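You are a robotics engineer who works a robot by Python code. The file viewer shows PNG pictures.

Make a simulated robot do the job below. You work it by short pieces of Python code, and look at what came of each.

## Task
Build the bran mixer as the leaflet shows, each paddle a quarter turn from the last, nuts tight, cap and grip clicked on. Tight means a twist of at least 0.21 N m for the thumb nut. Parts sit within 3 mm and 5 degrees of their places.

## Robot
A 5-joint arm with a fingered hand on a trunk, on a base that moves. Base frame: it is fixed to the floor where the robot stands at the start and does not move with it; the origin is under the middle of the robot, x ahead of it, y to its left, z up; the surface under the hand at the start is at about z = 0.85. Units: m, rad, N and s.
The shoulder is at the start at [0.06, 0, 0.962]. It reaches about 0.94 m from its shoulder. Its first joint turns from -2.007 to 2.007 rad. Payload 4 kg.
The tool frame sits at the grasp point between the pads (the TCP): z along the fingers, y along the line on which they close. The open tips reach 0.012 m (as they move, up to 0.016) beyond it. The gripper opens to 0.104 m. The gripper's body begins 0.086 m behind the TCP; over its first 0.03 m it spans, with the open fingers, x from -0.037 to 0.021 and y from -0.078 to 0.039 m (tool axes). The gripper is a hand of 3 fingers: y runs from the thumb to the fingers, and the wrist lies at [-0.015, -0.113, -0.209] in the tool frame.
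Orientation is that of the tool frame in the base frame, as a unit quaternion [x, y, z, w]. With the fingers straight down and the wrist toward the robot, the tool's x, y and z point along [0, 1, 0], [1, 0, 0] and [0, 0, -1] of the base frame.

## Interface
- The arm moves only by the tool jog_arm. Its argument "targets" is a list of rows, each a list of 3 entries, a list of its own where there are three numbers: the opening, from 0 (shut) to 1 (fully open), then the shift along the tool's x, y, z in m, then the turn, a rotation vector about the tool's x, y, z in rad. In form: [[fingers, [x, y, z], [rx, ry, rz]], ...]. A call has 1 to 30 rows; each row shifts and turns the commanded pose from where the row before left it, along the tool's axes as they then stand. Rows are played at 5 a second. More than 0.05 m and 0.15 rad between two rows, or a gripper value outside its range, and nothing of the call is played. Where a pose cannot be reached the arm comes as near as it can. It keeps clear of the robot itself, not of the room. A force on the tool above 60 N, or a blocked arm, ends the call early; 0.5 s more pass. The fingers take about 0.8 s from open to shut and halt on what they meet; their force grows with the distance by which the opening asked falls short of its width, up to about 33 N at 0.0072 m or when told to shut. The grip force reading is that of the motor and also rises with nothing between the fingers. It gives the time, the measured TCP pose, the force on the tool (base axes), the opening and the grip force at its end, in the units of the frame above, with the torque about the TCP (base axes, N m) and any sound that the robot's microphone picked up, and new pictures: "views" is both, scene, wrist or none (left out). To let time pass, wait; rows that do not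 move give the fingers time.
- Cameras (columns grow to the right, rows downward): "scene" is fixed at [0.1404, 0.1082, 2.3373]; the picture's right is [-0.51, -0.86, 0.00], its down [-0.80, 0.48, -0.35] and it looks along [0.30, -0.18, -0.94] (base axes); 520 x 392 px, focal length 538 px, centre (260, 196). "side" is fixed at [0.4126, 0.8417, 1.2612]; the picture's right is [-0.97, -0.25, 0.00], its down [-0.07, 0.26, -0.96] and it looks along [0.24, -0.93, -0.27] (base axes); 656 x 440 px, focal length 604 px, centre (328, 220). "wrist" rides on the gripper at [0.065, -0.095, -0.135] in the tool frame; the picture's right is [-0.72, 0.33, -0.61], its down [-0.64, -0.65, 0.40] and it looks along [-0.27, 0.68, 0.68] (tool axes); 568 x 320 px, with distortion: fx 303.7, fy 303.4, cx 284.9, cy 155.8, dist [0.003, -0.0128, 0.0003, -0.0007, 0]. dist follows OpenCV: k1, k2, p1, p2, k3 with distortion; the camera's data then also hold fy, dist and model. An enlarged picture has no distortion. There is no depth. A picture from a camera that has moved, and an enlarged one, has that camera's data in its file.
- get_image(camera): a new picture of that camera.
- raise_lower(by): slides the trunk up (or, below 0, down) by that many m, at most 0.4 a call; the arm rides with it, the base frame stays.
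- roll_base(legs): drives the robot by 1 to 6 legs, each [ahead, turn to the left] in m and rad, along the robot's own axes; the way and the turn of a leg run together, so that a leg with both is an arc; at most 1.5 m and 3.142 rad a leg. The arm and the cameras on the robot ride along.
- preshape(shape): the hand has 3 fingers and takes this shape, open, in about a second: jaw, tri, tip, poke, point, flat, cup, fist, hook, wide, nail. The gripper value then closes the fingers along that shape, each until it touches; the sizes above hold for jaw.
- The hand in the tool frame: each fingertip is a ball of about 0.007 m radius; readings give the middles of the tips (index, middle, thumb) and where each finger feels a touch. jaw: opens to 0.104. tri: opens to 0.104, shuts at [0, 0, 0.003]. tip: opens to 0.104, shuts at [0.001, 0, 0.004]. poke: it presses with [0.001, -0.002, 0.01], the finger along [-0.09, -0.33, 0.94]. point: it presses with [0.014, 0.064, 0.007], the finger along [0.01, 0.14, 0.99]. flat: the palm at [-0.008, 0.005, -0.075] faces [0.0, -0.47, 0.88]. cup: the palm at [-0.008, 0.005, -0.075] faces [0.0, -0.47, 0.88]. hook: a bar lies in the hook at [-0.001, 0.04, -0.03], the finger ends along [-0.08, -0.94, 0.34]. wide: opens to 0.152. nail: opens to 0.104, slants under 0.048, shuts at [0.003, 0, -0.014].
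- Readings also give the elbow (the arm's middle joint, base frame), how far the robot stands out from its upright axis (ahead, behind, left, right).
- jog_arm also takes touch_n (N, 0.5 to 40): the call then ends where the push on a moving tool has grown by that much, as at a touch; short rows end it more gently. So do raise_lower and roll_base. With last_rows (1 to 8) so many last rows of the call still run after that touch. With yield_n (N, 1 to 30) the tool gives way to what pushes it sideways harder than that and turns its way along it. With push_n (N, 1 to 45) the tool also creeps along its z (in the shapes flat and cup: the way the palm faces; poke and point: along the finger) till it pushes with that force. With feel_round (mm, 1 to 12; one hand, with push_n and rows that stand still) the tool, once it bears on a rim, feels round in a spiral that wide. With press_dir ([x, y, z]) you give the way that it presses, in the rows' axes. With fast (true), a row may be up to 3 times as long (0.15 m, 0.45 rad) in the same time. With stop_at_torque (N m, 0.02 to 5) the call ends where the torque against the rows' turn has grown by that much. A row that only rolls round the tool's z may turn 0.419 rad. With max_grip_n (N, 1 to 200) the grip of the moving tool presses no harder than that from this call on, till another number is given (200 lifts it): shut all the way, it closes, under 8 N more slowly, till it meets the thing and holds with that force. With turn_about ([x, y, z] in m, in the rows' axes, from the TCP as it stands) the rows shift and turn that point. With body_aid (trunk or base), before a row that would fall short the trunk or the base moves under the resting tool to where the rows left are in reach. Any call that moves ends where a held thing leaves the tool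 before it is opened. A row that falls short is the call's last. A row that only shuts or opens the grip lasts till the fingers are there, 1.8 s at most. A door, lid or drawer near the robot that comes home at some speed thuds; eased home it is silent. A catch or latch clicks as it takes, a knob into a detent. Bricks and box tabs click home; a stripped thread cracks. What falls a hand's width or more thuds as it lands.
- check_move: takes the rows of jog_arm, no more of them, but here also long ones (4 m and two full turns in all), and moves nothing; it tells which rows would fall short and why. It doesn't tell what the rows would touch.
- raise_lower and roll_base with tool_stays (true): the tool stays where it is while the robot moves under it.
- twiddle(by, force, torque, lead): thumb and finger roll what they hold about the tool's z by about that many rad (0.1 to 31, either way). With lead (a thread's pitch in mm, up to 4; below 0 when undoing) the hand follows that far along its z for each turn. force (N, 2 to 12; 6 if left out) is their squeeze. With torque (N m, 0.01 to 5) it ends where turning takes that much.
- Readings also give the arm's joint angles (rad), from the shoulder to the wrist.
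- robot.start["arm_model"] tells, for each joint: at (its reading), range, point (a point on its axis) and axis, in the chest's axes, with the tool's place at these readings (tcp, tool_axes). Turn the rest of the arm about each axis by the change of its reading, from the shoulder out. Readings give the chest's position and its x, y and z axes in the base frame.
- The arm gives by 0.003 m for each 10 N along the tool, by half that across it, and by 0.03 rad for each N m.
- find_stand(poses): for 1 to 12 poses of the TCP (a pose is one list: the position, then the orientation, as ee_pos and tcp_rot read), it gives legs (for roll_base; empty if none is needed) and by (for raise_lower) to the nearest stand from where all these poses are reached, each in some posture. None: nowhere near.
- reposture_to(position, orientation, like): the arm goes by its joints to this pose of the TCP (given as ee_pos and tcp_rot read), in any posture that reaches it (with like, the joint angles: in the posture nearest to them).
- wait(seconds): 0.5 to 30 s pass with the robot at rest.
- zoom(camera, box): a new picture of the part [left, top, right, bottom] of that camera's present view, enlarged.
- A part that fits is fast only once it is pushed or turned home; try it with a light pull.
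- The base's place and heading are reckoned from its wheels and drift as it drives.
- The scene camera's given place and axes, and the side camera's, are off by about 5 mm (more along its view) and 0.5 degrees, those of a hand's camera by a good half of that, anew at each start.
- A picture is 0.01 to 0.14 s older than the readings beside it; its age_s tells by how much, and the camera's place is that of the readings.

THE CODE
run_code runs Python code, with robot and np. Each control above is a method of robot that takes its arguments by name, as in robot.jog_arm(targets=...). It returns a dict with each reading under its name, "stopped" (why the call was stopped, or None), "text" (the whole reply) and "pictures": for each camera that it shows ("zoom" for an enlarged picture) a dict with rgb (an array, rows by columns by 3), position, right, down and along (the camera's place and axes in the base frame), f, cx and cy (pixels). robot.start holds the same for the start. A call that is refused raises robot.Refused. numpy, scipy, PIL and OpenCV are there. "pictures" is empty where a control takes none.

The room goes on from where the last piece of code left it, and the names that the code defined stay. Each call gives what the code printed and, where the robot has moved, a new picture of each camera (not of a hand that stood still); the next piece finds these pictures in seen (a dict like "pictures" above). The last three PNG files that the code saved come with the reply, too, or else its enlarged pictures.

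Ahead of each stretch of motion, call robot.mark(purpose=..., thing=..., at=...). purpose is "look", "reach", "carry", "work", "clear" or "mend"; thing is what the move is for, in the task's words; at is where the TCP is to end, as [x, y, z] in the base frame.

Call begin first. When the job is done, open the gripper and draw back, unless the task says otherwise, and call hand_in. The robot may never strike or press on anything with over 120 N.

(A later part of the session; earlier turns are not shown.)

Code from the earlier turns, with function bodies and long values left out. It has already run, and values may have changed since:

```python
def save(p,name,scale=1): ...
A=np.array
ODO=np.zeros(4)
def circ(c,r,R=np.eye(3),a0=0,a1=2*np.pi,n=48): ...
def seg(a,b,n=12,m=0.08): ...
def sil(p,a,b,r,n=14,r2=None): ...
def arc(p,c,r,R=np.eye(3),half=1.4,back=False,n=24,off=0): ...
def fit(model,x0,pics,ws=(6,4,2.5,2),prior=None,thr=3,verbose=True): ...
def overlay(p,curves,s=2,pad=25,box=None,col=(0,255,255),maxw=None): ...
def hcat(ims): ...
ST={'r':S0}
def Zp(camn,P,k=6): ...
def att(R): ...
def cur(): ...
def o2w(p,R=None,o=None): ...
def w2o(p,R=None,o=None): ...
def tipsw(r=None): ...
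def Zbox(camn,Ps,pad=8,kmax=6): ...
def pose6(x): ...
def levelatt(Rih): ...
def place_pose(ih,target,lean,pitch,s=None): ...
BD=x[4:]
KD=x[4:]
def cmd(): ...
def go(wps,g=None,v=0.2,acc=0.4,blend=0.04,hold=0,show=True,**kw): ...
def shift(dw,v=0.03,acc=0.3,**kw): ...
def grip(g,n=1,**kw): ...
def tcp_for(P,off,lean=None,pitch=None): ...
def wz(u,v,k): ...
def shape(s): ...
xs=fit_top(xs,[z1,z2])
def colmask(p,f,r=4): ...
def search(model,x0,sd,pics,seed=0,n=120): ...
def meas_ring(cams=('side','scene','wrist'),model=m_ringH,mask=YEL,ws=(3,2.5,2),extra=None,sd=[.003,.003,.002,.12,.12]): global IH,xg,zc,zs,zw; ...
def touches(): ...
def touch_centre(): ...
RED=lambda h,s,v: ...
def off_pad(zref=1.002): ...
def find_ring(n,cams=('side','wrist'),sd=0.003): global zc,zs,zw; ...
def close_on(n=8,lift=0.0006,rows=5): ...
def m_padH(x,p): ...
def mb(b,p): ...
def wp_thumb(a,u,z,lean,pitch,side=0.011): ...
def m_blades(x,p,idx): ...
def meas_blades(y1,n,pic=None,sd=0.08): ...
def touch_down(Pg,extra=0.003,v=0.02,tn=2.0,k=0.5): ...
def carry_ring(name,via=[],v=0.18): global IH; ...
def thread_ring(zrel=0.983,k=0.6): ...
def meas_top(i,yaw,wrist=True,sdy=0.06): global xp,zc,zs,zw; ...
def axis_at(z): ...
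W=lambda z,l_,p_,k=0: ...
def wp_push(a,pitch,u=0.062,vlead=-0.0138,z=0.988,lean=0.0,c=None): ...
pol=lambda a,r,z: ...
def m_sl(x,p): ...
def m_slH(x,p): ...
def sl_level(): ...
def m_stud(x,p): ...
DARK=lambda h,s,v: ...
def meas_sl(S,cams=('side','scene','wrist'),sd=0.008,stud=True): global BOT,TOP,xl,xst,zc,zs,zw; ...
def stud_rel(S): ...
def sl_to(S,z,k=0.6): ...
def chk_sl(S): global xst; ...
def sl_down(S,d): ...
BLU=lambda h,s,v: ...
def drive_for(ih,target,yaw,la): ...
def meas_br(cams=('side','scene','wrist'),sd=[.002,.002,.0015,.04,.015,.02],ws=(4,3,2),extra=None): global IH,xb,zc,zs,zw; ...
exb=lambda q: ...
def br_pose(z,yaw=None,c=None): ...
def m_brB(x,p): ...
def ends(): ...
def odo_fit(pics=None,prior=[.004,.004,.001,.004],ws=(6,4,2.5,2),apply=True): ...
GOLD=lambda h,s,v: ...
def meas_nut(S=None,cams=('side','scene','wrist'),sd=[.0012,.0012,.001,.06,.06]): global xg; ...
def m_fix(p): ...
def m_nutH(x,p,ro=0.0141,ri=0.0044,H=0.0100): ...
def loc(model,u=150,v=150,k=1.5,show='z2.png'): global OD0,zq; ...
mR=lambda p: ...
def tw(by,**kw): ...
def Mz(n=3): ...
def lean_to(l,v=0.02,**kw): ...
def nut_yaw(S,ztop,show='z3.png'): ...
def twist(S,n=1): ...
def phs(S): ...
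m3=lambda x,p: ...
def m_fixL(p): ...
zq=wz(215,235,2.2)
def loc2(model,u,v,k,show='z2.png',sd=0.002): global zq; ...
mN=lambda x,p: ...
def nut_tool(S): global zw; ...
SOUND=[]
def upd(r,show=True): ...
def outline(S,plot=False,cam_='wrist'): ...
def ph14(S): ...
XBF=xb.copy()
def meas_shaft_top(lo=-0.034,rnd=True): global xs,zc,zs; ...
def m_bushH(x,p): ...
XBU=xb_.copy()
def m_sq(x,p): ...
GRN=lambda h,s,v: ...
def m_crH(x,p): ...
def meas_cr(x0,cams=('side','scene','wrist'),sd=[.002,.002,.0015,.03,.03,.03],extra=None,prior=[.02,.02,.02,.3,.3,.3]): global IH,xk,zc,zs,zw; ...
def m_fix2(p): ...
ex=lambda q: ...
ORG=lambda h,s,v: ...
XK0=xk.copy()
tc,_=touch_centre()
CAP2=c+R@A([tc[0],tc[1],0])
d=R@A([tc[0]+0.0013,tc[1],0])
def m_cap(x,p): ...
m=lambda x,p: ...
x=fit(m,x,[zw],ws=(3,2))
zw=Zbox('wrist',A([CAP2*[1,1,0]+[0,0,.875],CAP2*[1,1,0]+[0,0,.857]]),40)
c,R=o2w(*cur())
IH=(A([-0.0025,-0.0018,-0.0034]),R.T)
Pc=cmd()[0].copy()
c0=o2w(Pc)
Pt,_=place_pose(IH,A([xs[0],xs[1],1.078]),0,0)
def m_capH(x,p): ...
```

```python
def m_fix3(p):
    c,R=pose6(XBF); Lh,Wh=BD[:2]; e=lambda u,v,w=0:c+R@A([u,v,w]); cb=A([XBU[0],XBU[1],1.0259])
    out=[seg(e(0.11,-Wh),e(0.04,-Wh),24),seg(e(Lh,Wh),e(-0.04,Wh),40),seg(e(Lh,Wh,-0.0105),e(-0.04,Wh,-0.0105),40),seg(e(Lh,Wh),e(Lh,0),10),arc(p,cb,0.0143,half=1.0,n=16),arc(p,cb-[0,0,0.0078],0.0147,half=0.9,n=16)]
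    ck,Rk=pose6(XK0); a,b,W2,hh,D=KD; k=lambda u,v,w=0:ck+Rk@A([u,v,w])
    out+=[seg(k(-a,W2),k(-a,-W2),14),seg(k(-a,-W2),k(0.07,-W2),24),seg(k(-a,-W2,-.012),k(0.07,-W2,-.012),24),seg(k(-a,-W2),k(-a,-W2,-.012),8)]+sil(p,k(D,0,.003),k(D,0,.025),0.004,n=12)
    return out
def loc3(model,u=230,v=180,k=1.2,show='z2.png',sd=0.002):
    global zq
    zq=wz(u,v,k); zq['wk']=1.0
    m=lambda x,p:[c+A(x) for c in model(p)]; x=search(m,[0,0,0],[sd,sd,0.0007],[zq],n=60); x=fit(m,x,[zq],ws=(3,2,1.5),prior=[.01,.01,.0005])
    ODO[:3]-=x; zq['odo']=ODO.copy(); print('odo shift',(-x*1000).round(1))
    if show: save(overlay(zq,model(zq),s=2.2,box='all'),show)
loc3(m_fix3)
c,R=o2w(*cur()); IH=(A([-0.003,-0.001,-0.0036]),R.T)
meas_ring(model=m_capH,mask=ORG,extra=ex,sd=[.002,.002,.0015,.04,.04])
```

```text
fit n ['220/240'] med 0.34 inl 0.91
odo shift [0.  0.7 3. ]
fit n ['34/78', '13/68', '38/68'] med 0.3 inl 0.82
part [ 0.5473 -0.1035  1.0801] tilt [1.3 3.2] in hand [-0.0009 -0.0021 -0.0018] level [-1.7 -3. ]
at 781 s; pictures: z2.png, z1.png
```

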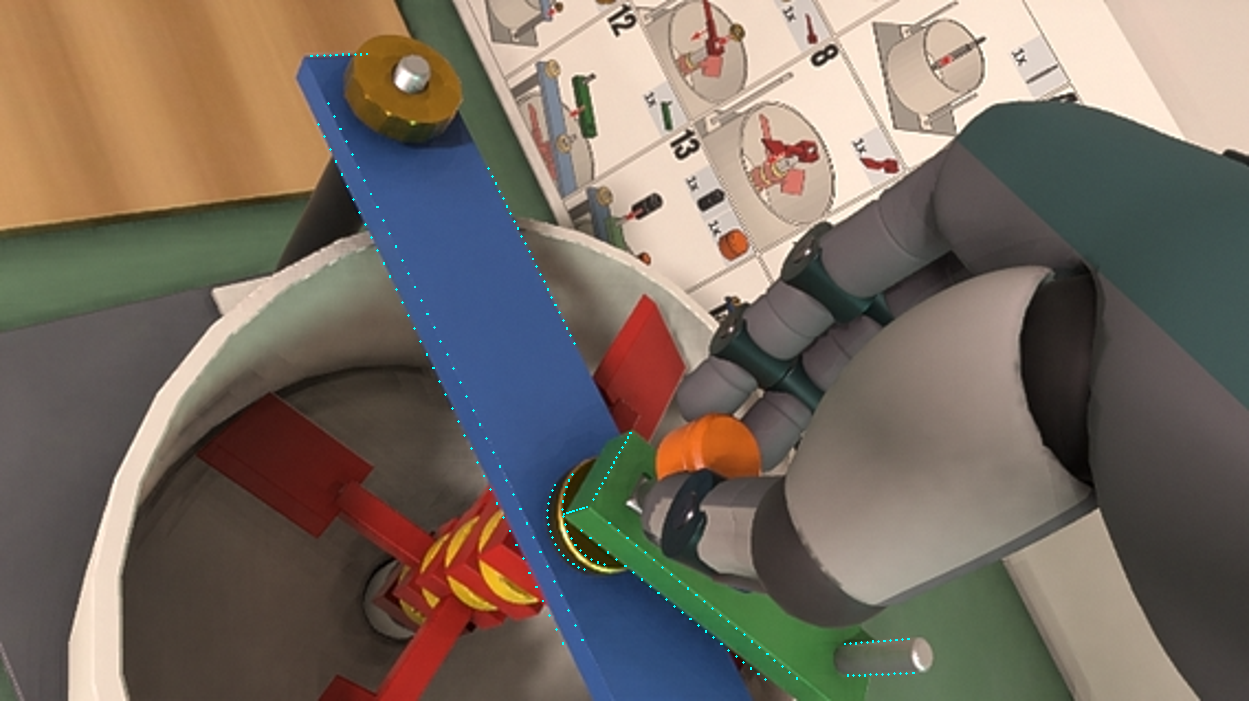

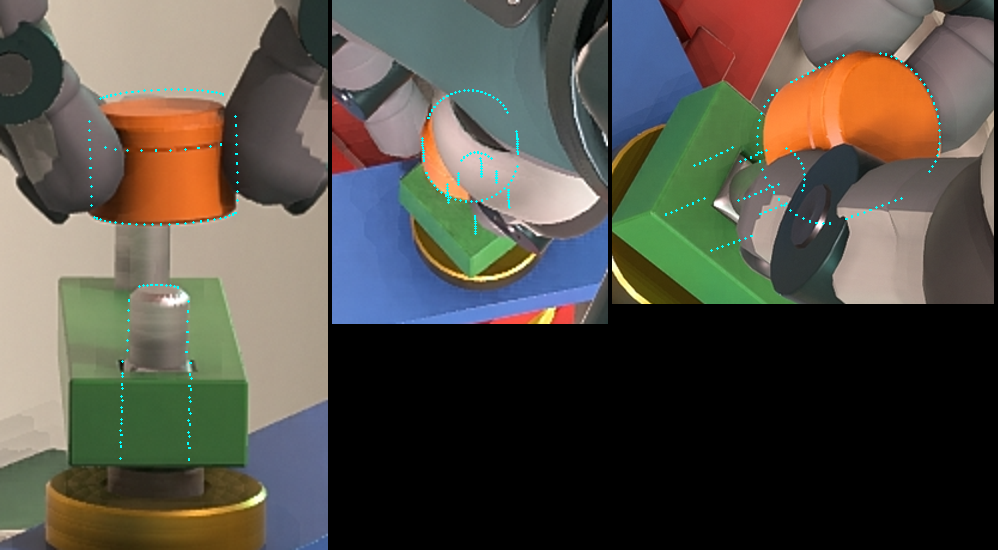

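```python
def m_capH(x,p):
    c,R=pose6([*x[:5],0]); ro=0.0098; Hc=0.0150
    out=[arc(p,c-R[:,2]*0.0003,ro-0.0015,R,back=True,half=1.0),arc(p,c-R[:,2]*Hc,ro,R,half=1.3)]
    if p['cam']=='side': out+=[arc(p,c-R[:,2]*0.0050,ro,R,half=0.7,n=14)]+sil(p,c-R[:,2]*.0128,c-R[:,2]*.0145,ro,n=6)
    else: out+=sil(p,c-R[:,2]*.003,c-R[:,2]*.0145,ro,n=10)
    return out
meas_ring(model=m_capH,mask=ORG,extra=ex,sd=[.001,.001,.001,.02,.02])
le,pi_=levelatt(IH[1]); le=np.clip(le,-0.03,0.03); ATT=[le,pi_]
e=(cur()[0]-cmd()[0])
Pt,Ro=place_pose(IH,A([0.5470,-0.1050,1.0705]),le,pi_); print(Pt,e)
r=go([Pt-e*[1,1,0.5]],v=0.02,acc=0.2,hold=1)
loc3(m_fix3)
meas_ring(model=m_capH,mask=ORG,extra=ex,sd=[.001,.001,.001,.02,.02])
c,R=pose6([*xg,0]); print('bottom',c-R[:,2]*0.015)
```

```text
fit n ['41/74', '12/68', '45/68'] med 0.21 inl 0.94
part [ 0.5476 -0.1035  1.0796] tilt [-1.1  2.2] in hand [-0.0009 -0.0017 -0.0014] level [ 0.8 -2.4]
[ 0.5486 -0.1038  1.0692] [ 0.0006 -0.001   0.0007]
t 782.8 stop None | pw [ 0.5484 -0.1029  1.0692] F [0.0, -0.8, -0.3] M [0.01, -0.03, -0.02] gap 0.0119 gf 8.5
    fingertips: [[0.0061, 0.0104, 0.0038], [-0.0111, 0.0111, 0.0037], [-0.0002, -0.0158, 0.0022]] | touch: [[0.0033, 0.0071, 0.0026], [-0.0089, 0.0073, 0.0043], [-0.0015, -0.01, 0.0019]] | joints allow a turn about the tool's z of: [0.0, 0.0]
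    rows 6 meas-cmd mm [ 0.5 -0.   0.3] att [ 9.67  0.72 -2.09]
fit n ['212/240'] med 0.32 inl 0.91
odo shift [-0.2 -0.  -2.1]
fit n ['43/74', '18/68', '45/68'] med 0.29 inl 0.93
part [ 0.5466 -0.1048  1.07  ] tilt [0.5 0.4] in hand [-0.0015 -0.0018 -0.003 ] level [ 0.2 -2.4]
bottom [ 0.5465 -0.1047  1.055 ]
at 783 s; pictures: scene, wrist, side, z2.png, z1.png
```

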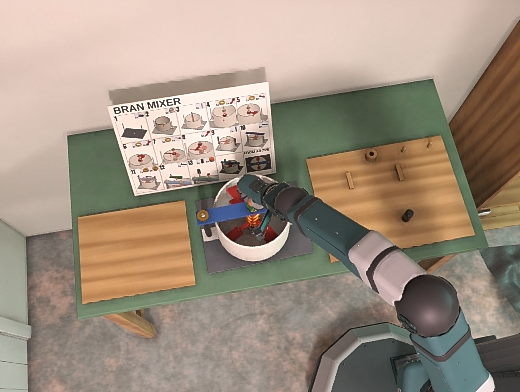

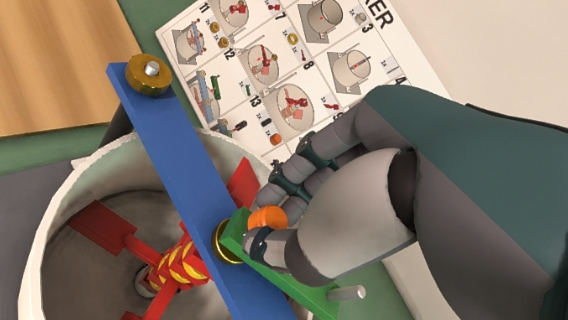

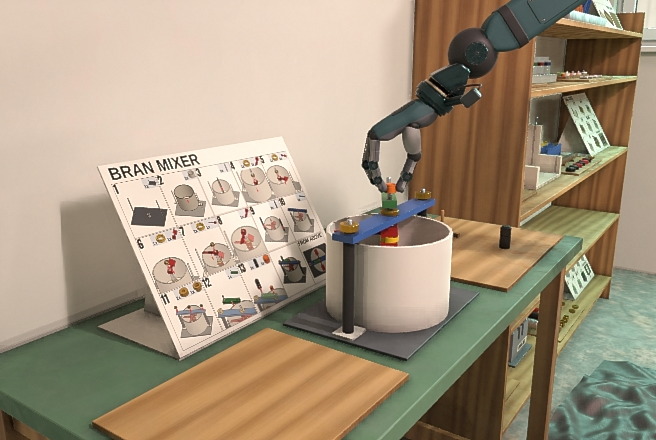

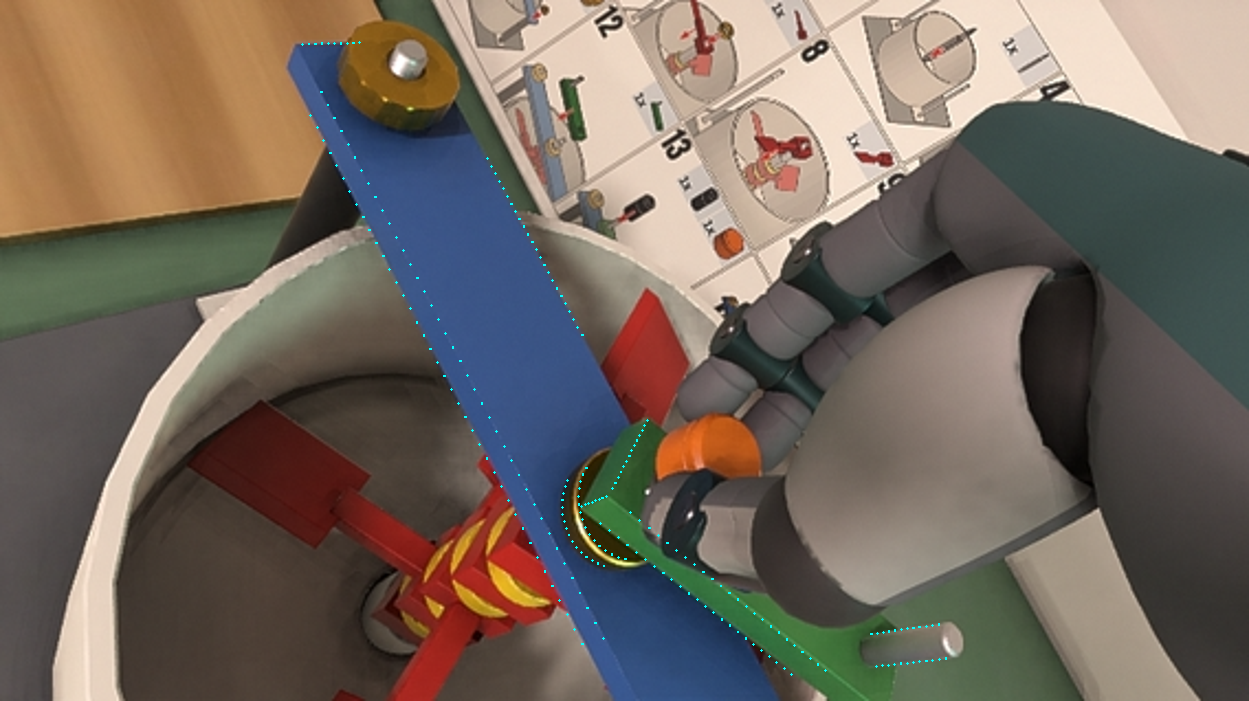

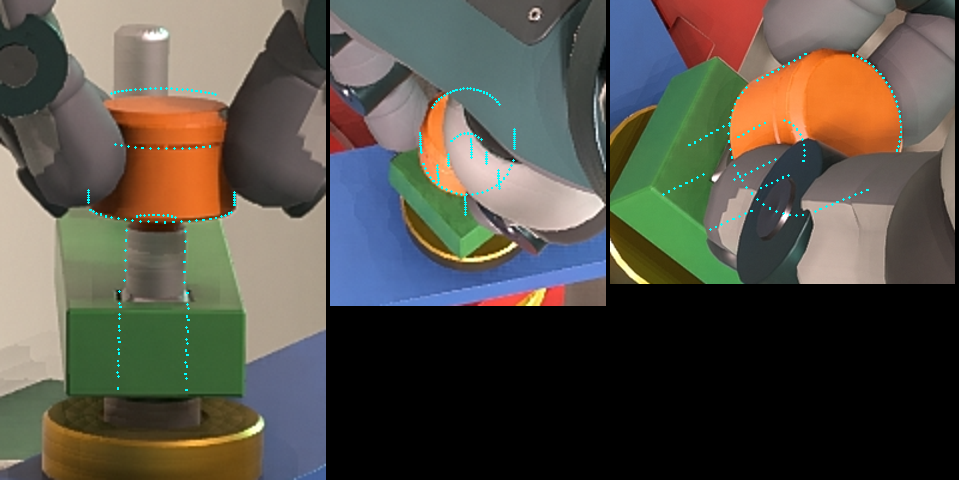

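```python
p,R=cmd(); P0=o2w(p)+[0.0005,-0.0002,0]
r=go([P0+[0,0,-0.0005],P0+[0,0,-0.014]],v=0.01,acc=0.2,blend=0.001,touch_n=4)
print(touches())
meas_ring(model=m_capH,mask=ORG,extra=ex,sd=[.001,.001,.002,.04,.04])
c,R=pose6([*xg,0]); print('bottom',c-R[:,2]*0.015)
```

```text
t 784.9 stop None | pw [ 0.5487 -0.1023  1.0551] F [0.5, 0.4, 1.8] M [-0.01, -0.05, 0.03] gap 0.0059 gf 11.8
    fingertips: [[0.0061, 0.0054, 0.003], [-0.0106, 0.0079, 0.0033], [0.0022, -0.01, 0.0024]] | touch: [[0.0031, 0.0055, 0.0046], [-0.0099, 0.0067, 0.0038], [0.0007, -0.0091, 0.0044]] | joints allow a turn about the tool's z of: [0.0, 0.0]
    rows 8 meas-cmd mm [0.4 0.8 2.3] att [ 9.51  0.71 -2.25]
[array([0.0031, 0.0055, 0.0046]), array([-0.0099,  0.0067,  0.0038]), array([ 0.0007, -0.0091,  0.0044])]
fit n ['11/74', '11/68', '28/68'] med 0.49 inl 0.78
part [ 0.5509 -0.1078  1.0604] tilt [-3.1  7.7] in hand [-0.0056  0.0015 -0.0053] level [  2.5 -10.3]
bottom [ 0.5489 -0.1086  1.0455]
at 785 s; pictures: scene, wrist, side, z1.png
```

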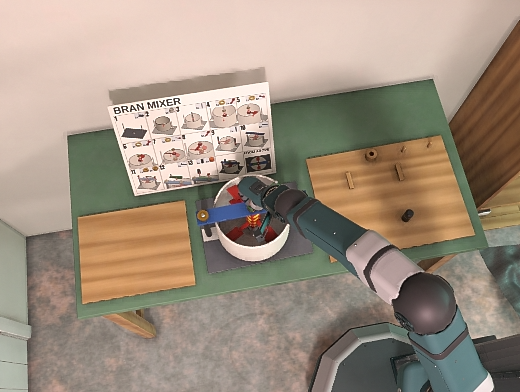

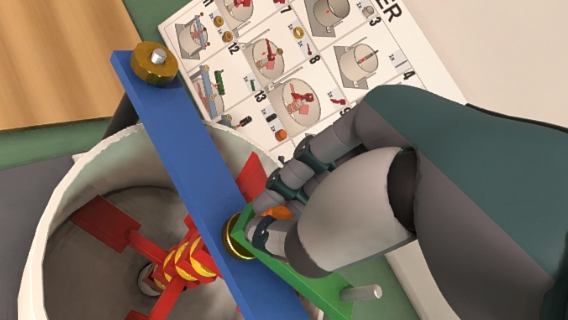

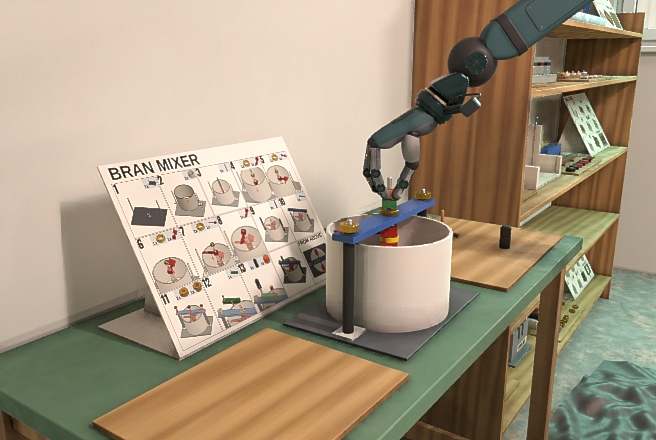

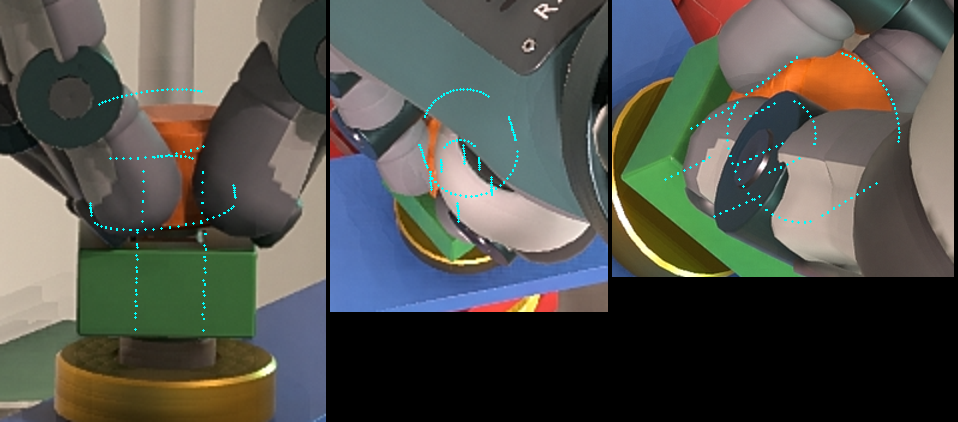

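```python
c0=o2w(cmd()[0]); e=att(cmd()[1])
robot.mark(purpose='reach',thing='cap',at=[float(a) for a in w2o(A([0.547,-0.105,1.069]))])
ATT=[0,0]
Ph=tcp_for(A([0.5470,-0.1050,1.080]),[0.001,-0.002,0.010]); print(Ph)
r=go([dict(p=c0+[0,0,0.003],lean=e[1],pitch=e[2],g=0.30)],v=0.01,acc=0.1,show=False)
r=go([Ph],g=0.33,v=0.08,acc=0.3)
meas_ring(cams=('side','scene'),model=m_capH,mask=ORG,extra=ex,sd=[.001,.001,.002,.04,.04]) if False else None
zs=Zp('side',A([0.547,-0.105,1.05])); colmask(zs,ORG,3)
m=lambda x,p:m_capH([x[0],-0.105,x[1],x[2],x[3]],p)+sil(p,A([x[0],-0.105,x[1]-.004]),A([x[0],-0.105,x[1]-.012]),0.0098,n=10)
x=search(m,[0.547,1.059,0,0],[.001,.001,.02,.02],[zs],n=50); x=fit(m,x,[zs],ws=(3,2),prior=[.01,.01,.1,.1]); print(x)
save(hcat([overlay(zs,[circ(A([0.547,-0.105,1.045]),1e-4,n=3)],s=4,pad=110),overlay(zs,m(x,zs),s=4,pad=70)]),'z1.png')
```

```text
[ 0.5491 -0.1056  1.09  ]
t 787.3 stop None | pw [ 0.5481 -0.1066  1.0905] F [0.7, 0.1, 0.2] M [-0.01, 0.0, -0.01] gap 0.0324 gf 0.1
    fingertips: [[0.0057, 0.0246, 0.0041], [-0.0113, 0.0239, 0.0043], [0.0006, -0.0251, 0.0033]] | joints allow a turn about the tool's z of: [0.0, 0.0]
    rows 4 meas-cmd mm [-1.  -0.9  0.5] att [10.14  0.15 -0.18]
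fit n ['92/94'] med 0.28 inl 0.98
[0.5478 1.0601 0.0542 0.0198]
at 787 s; pictures: scene, wrist, side, z1.png
```

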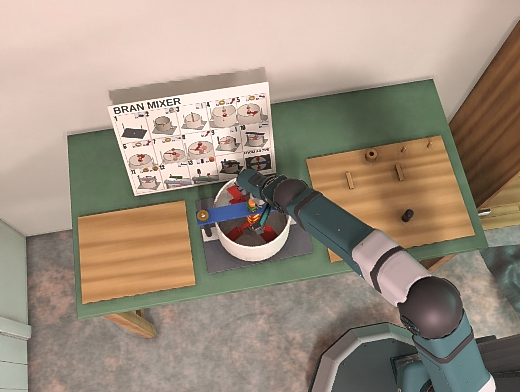

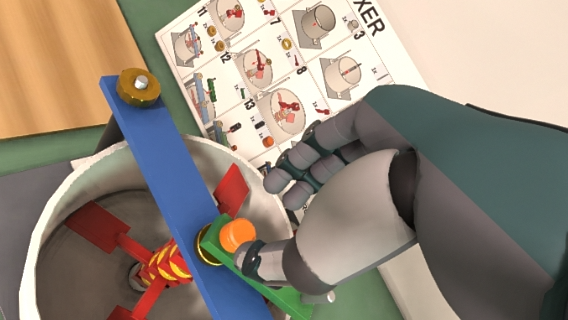

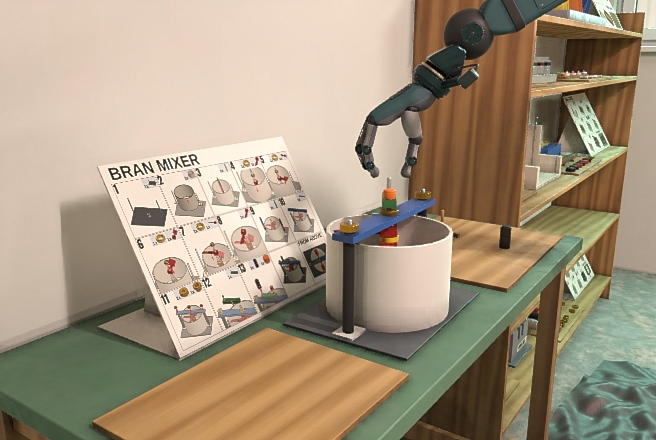

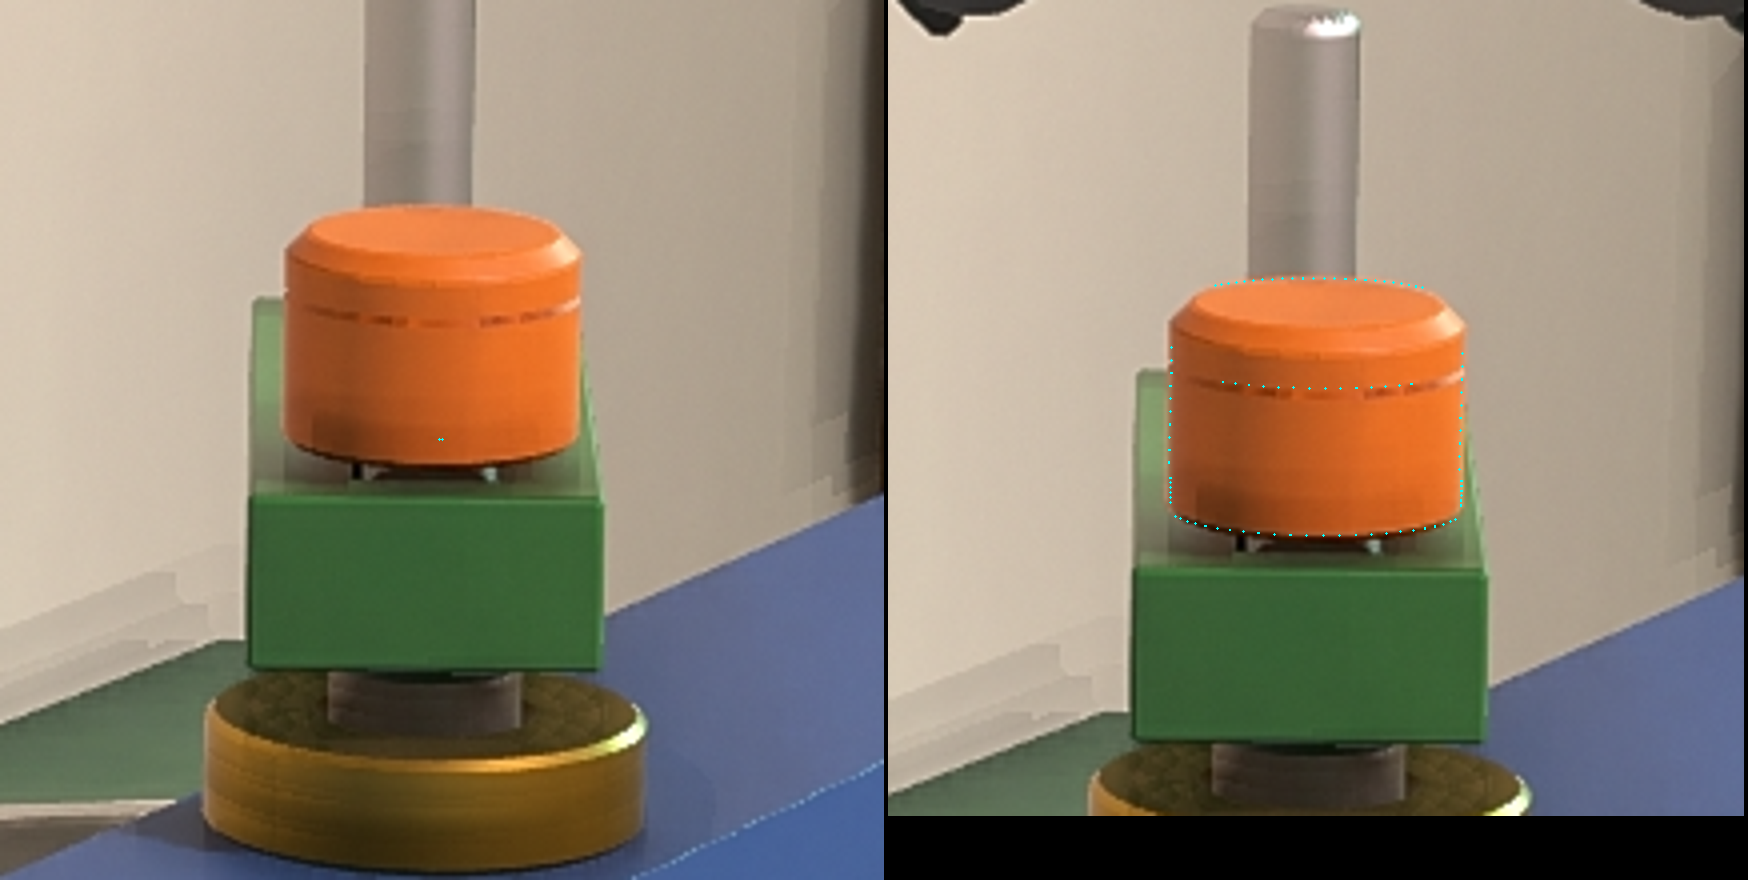

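```python
XC1=x.copy()
shape('poke'); print(ST['r']['text'])
T=tipsw(); print(T)
zs=Zp('side',A([0.547,-0.105,1.075])); zw=wz(270,210,2.5)
cc=[circ(A([0.5478,-0.105,1.060]),0.0083)]
p,R=o2w(*cur()); pp=p+R@A([0.001,-0.002,0.010]); print(pp)
cc+=[seg(pp,pp-[0,0,0.02],10)]
save(hcat([overlay(zs,cc,s=1.3,box='all'),overlay(zw,cc,s=1.5,box='all')]),'z1.png')
```

```text
t: 788.9
ee_pos: [0.5454, -0.1021, 1.091]
tcp_rot: [0.642, 0.767, 0.002, 0.0]
ft_force: [0.3, -0.4, -0.1]
moment: [0.02, 0.02, 0.01]
finger_gap: 0.0
finger_force: 0.0
shape: poke
fingertips: [[0.001, 0.0069, 0.0049], [-0.0088, -0.0032, -0.0451], [0.0115, 0.0017, -0.0392]]
joint angles: [1.042, 0.543, 0.0, 1.574, 0.0, 0.375, 0.003]
elbow: [0.1194, -0.1954, 1.4511]
trunk travel left (down, up): [-0.694, 0.296]
robot x, y, heading: [-0.1026, -0.287, 1.224]
stands out: [0.437, 0.286, 0.326, 0.596]
chest position: [-0.1057, -0.288, 1.1805]
chest axes: [[0.3425, 0.9395, 0.0], [-0.9395, 0.3425, 0.0001], [0.0001, 0.0, 1.0]]
[[ 0.5548 -0.1045  1.0853]
 [ 0.5464 -0.1161  1.1354]
 [ 0.5477 -0.0951  1.1296]]
[ 0.546  -0.106   1.0802]
at 789 s; pictures: scene, wrist, side, z1.png
```

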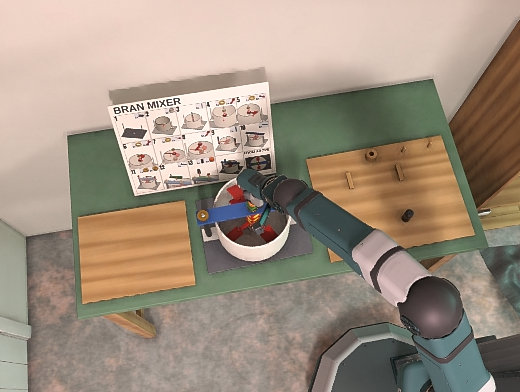

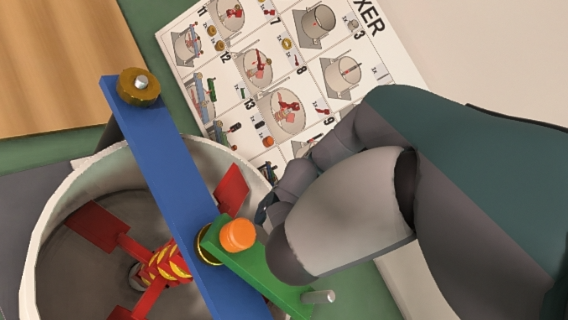

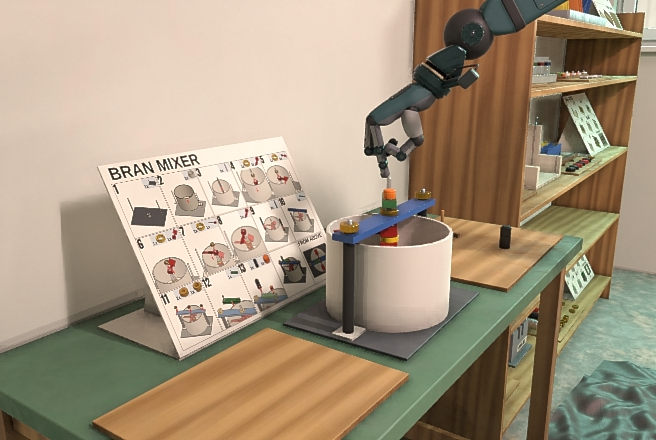

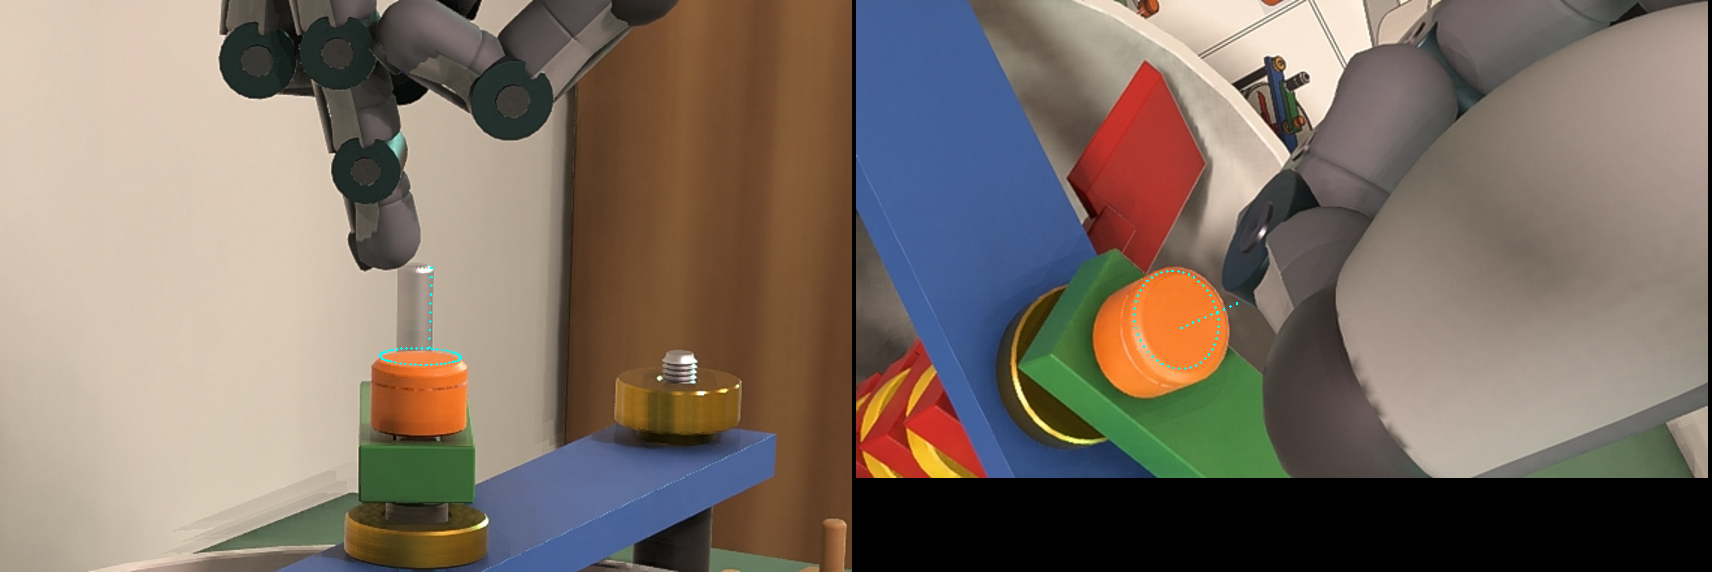

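```python
p,R=cmd(); P0=o2w(p)+[-0.0092,-0.001,0]
robot.mark(purpose='work',thing='cap',at=[float(a) for a in w2o(P0-[0,0,0.021])])
r=go([P0+[0,0,-0.010],P0+[0,0,-0.0155]],v=0.04,acc=0.3,blend=0.004)
print(tipsw()[0])
r=shift([0,0,-0.016],v=0.008,touch_n=20)
print(r['text']); print(tipsw()[0])
zs=Zp('side',A([0.547,-0.105,1.05]))
save(overlay(zs,[circ(A([0.547,-0.105,1.045]),1e-4,n=3)],s=4,pad=110),'z1.png')
```

```text
t 790.0 stop None | pw [ 0.5395 -0.1054  1.076 ] F [0.1, -0.8, -0.4] M [0.02, 0.0, -0.01] gap 0.0 gf 0.0
    fingertips: [[0.0034, -0.0003, 0.0029], [-0.0095, -0.0034, -0.0467], [0.0063, -0.0028, -0.0411]] | joints allow a turn about the tool's z of: [0.0, 0.0]
    rows 4 meas-cmd mm [-0.4  1.   1.2] att [10.14  0.23 -0.1 ]
[ 0.5386 -0.1021  1.0731]
t 792.4 stop None | pw [ 0.5407 -0.1062  1.0669] F [-0.4, 1.2, 15.5] M [0.08, 0.04, 0.03] gap 0.0 gf 0.0
    fingertips: [[0.0033, -0.0024, 0.002], [-0.0095, -0.0034, -0.0467], [0.0063, -0.0028, -0.0411]] | touch: [[0.0041, 0.0002, 0.01], -, -] | joints allow a turn about the tool's z of: [0.0, 0.0]
    rows 11 meas-cmd mm [0.8 0.2 8. ] att [10.62 -0.13 -0.56]
t: 792.4
ee_pos: [0.538, -0.1017, 1.0678]
tcp_rot: [0.639, 0.77, 0.003, 0.004]
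ft_force: [-0.4, 1.2, 15.5]
moment: [0.08, 0.04, 0.03]
finger_gap: 0.0
finger_force: 0.0
shape: poke
fingertips: [[0.0033, -0.0024, 0.002], [-0.0095, -0.0034, -0.0467], [0.0063, -0.0028, -0.0411]]
touch: [[0.0041, 0.0002, 0.01], -, -]
joint angles: [1.038, 0.555, 0.0, 1.632, 0.0, 0.302, -0.003]
elbow: [0.1211, -0.1925, 1.4486]
joints allow a turn about the tool's z of: [0.0, 0.0]
trunk travel left (down, up): [-0.694, 0.296]
robot x, y, heading: [-0.1025, -0.287, 1.224]
stands out: [0.434, 0.286, 0.326, 0.587]
chest position: [-0.1073, -0.2867, 1.1815]
chest axes: [[0.3425, 0.9395, 0.0006], [-0.9395, 0.3425, -0.001], [-0.0011, -0.0002, 1.0]]
[ 0.5378 -0.1034  1.0649]
at 793 s; pictures: scene, wrist, side, z1.png
```

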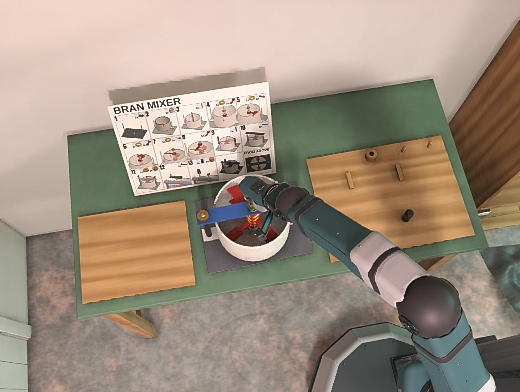

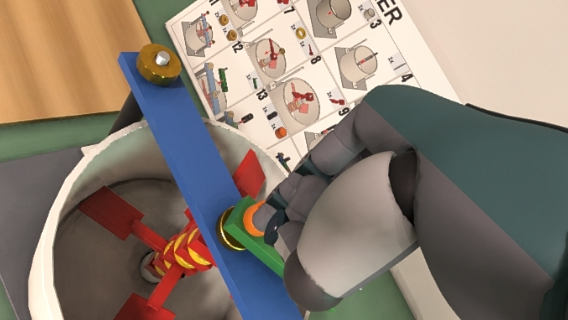

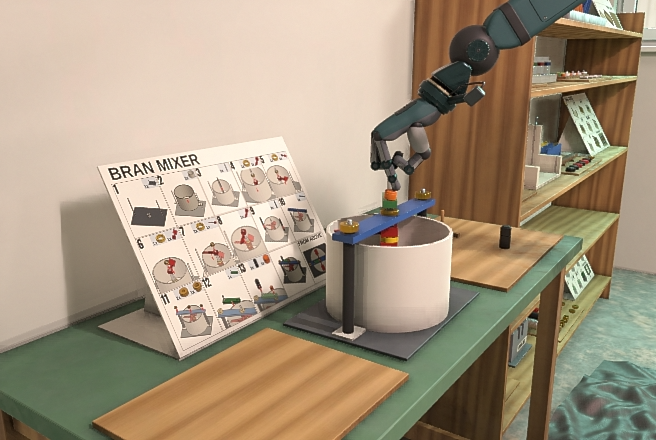

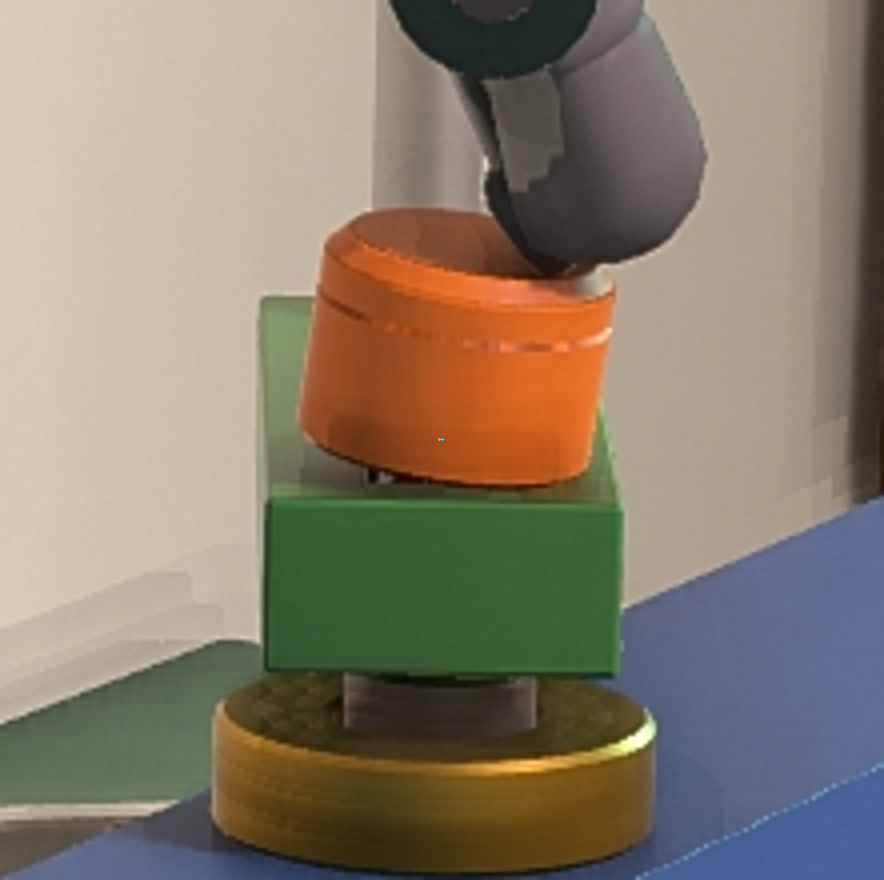

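```python
p,R=cmd(); P0=o2w(p)
robot.mark(purpose='mend',thing='cap',at=[float(a) for a in w2o(P0+[0.007,-0.003,0.014])])
r=go([P0+[0,0,0.014],P0+[0.0068,-0.0032,0.0145]],v=0.03,acc=0.2,blend=0.002,hold=1)
print(tipsw()[0])
zs=Zp('side',A([0.547,-0.105,1.055])); zw=wz(262,215,4); zc=Zp('scene',A([0.547,-0.105,1.06]))
t=tipsw()[0]; cc=[circ(A([0.547,-0.105,1.060]),0.0083),seg(t,t-[0,0,0.012],8)]
save(hcat([overlay(zs,cc,s=3,pad=70),overlay(zw,cc,s=1.5,box='all'),overlay(zc,cc,s=3,pad=50)]),'z1.png')
```

```text
SOUND 794.1 ['heard: snap']
t 794.1 stop None | pw [ 0.5477 -0.1101  1.073 ] F [0.8, 0.1, -0.6] M [0.0, 0.0, -0.04] gap 0.0 gf 0.1
    fingertips: [[0.0018, 0.0004, 0.0028], [-0.0095, -0.0034, -0.0467], [0.0063, -0.0028, -0.0411]] | joints allow a turn about the tool's z of: [0.0, 0.0] | heard: snap
    rows 6 meas-cmd mm [ 1.  -0.5 -0.3] att [10.14 -0.25 -0.06]
[ 0.5478 -0.1082  1.0702]
at 794 s; pictures: scene, wrist, side, z1.png
```

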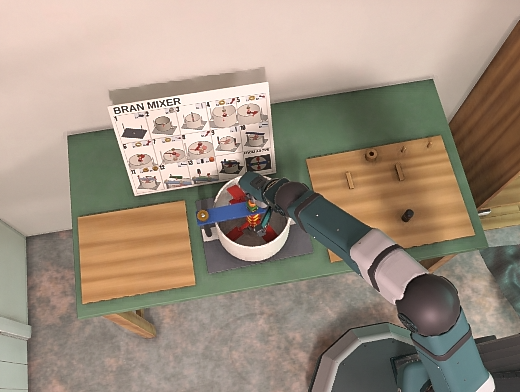

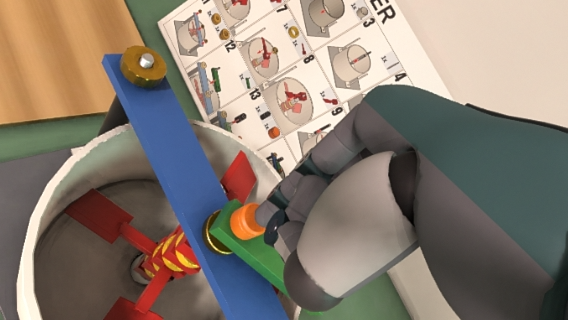

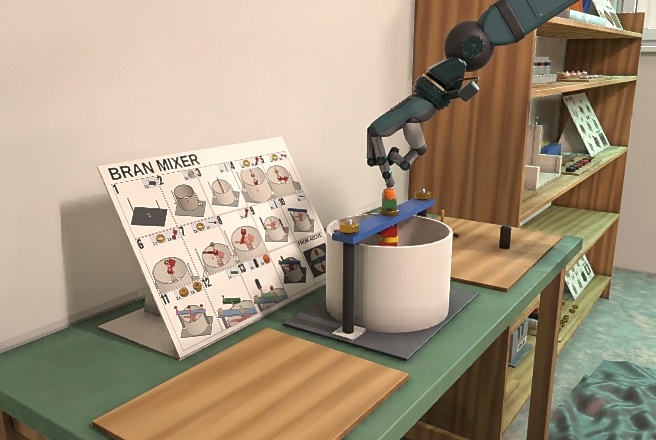

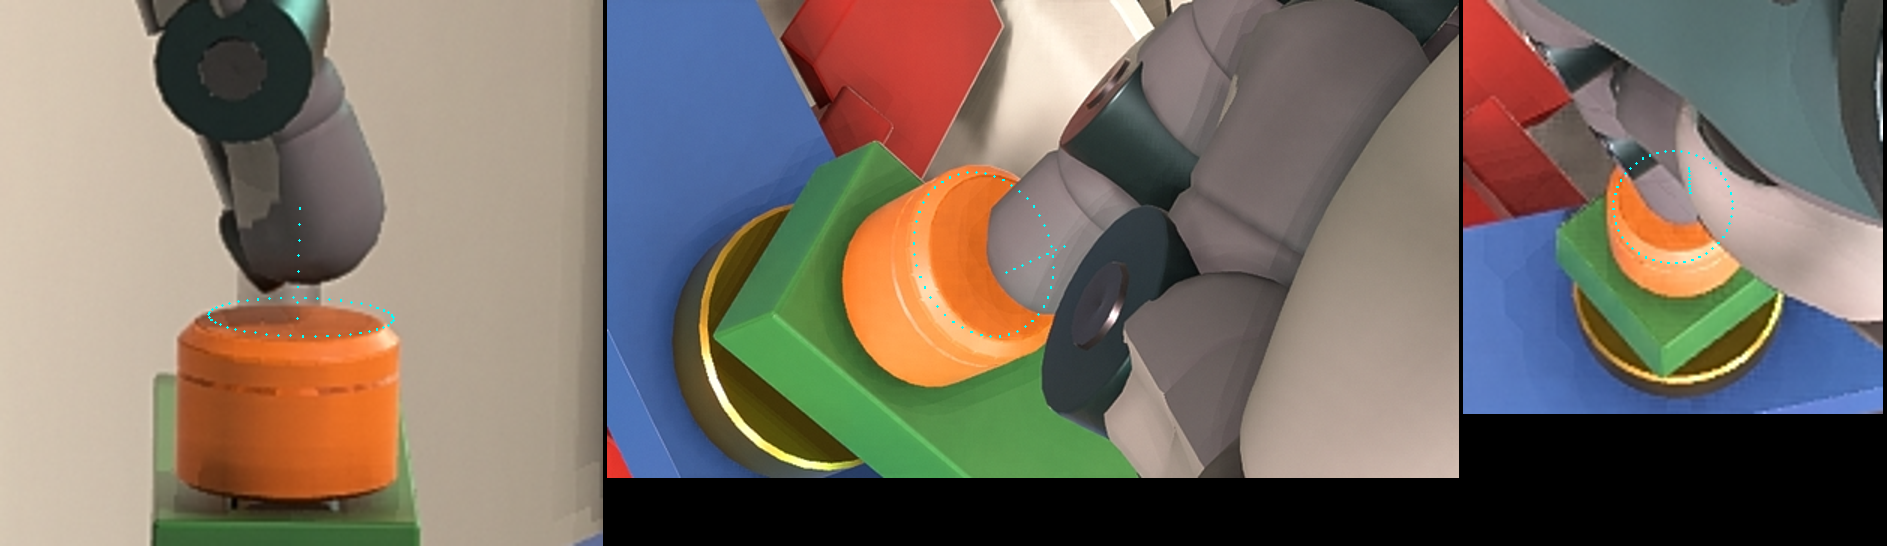

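```python
zs=Zp('side',A([0.547,-0.105,1.05])); colmask(zs,ORG,3)
m=lambda x,p:m_capH([x[0],-0.105,x[1],x[2],x[3]],p)+sil(p,A([x[0],-0.105,x[1]-.004]),A([x[0],-0.105,x[1]-.012]),0.0098,n=10)
x=search(m,[0.547,1.059,0,0],[.001,.001,.02,.02],[zs],n=50); x=fit(m,x,[zs],ws=(3,2),prior=[.01,.01,.1,.1]); print(x,XC1)
save(hcat([overlay(zs,[circ(A([0.547,-0.105,1.045]),1e-4,n=3)],s=4,pad=110),overlay(zs,m(x,zs),s=4,pad=70)]),'z1.png'); print(SOUND)
```

```text
fit n ['81/94'] med 0.29 inl 0.94
[0.5481 1.0601 0.0599 0.0155] [0.5478 1.0601 0.0542 0.0198]
[(794.1, ['heard: snap'])]
at 794 s; pictures: z1.png
```

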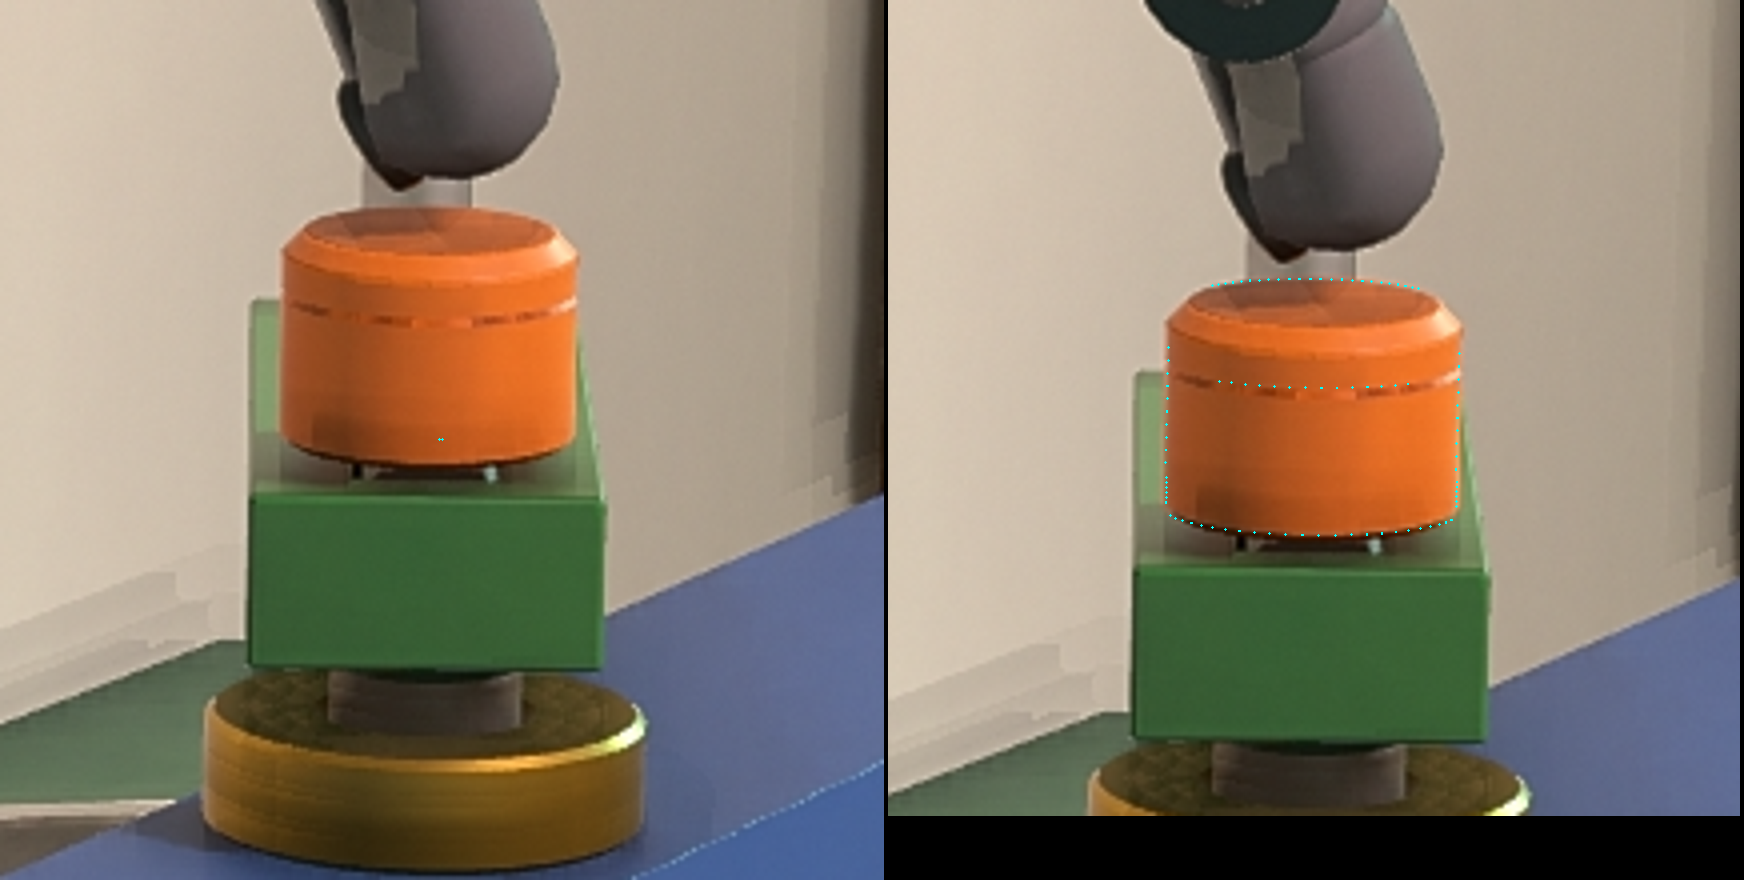

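```python
p,R=cmd(); P0=o2w(p)+[-0.0012,0.0015,0]
robot.mark(purpose='work',thing='cap',at=[float(a) for a in w2o(P0-[0,0,0.005])])
r=go([P0+[0,0,-0.001],P0+[0,0,-0.017]],v=0.01,acc=0.2,blend=0.001,touch_n=25)
print(tipsw()[0],touches())
zs=Zp('side',A([0.547,-0.105,1.05])); colmask(zs,ORG,3)
x=search(m,[0.547,1.059,0,0],[.001,.001,.03,.03],[zs],n=50); x=fit(m,x,[zs],ws=(3,2),prior=[.01,.01,.1,.1]); print(x,XC1)
save(hcat([overlay(zs,[circ(A([0.547,-0.105,1.045]),1e-4,n=3)],s=4,pad=110),overlay(zs,m(x,zs),s=4,pad=70)]),'z1.png'); print(SOUND)
```

```text
t 796.4 stop None | pw [ 0.5471 -0.1063  1.0684] F [-0.6, 0.2, 20.0] M [0.1, 0.02, -0.04] gap 0.0 gf 0.0
    fingertips: [[0.0029, -0.0025, 0.0021], [-0.0095, -0.0034, -0.0467], [0.0063, -0.0028, -0.0411]] | touch: [[0.0043, 0.0008, 0.0089], -, -] | joints allow a turn about the tool's z of: [0.0, 0.0]
    rows 10 meas-cmd mm [ 1.6  1.8 12. ] att [ 9.98  0.09 -0.82]
[ 0.5442 -0.1038  1.0663] [array([0.0043, 0.0008, 0.0089]), None, None]
fit n ['71/94'] med 0.19 inl 0.95
[0.5463 1.0601 0.0009 0.0035] [0.5478 1.0601 0.0542 0.0198]
[(794.1, ['heard: snap'])]
at 796 s; pictures: scene, wrist, side, z1.png
```

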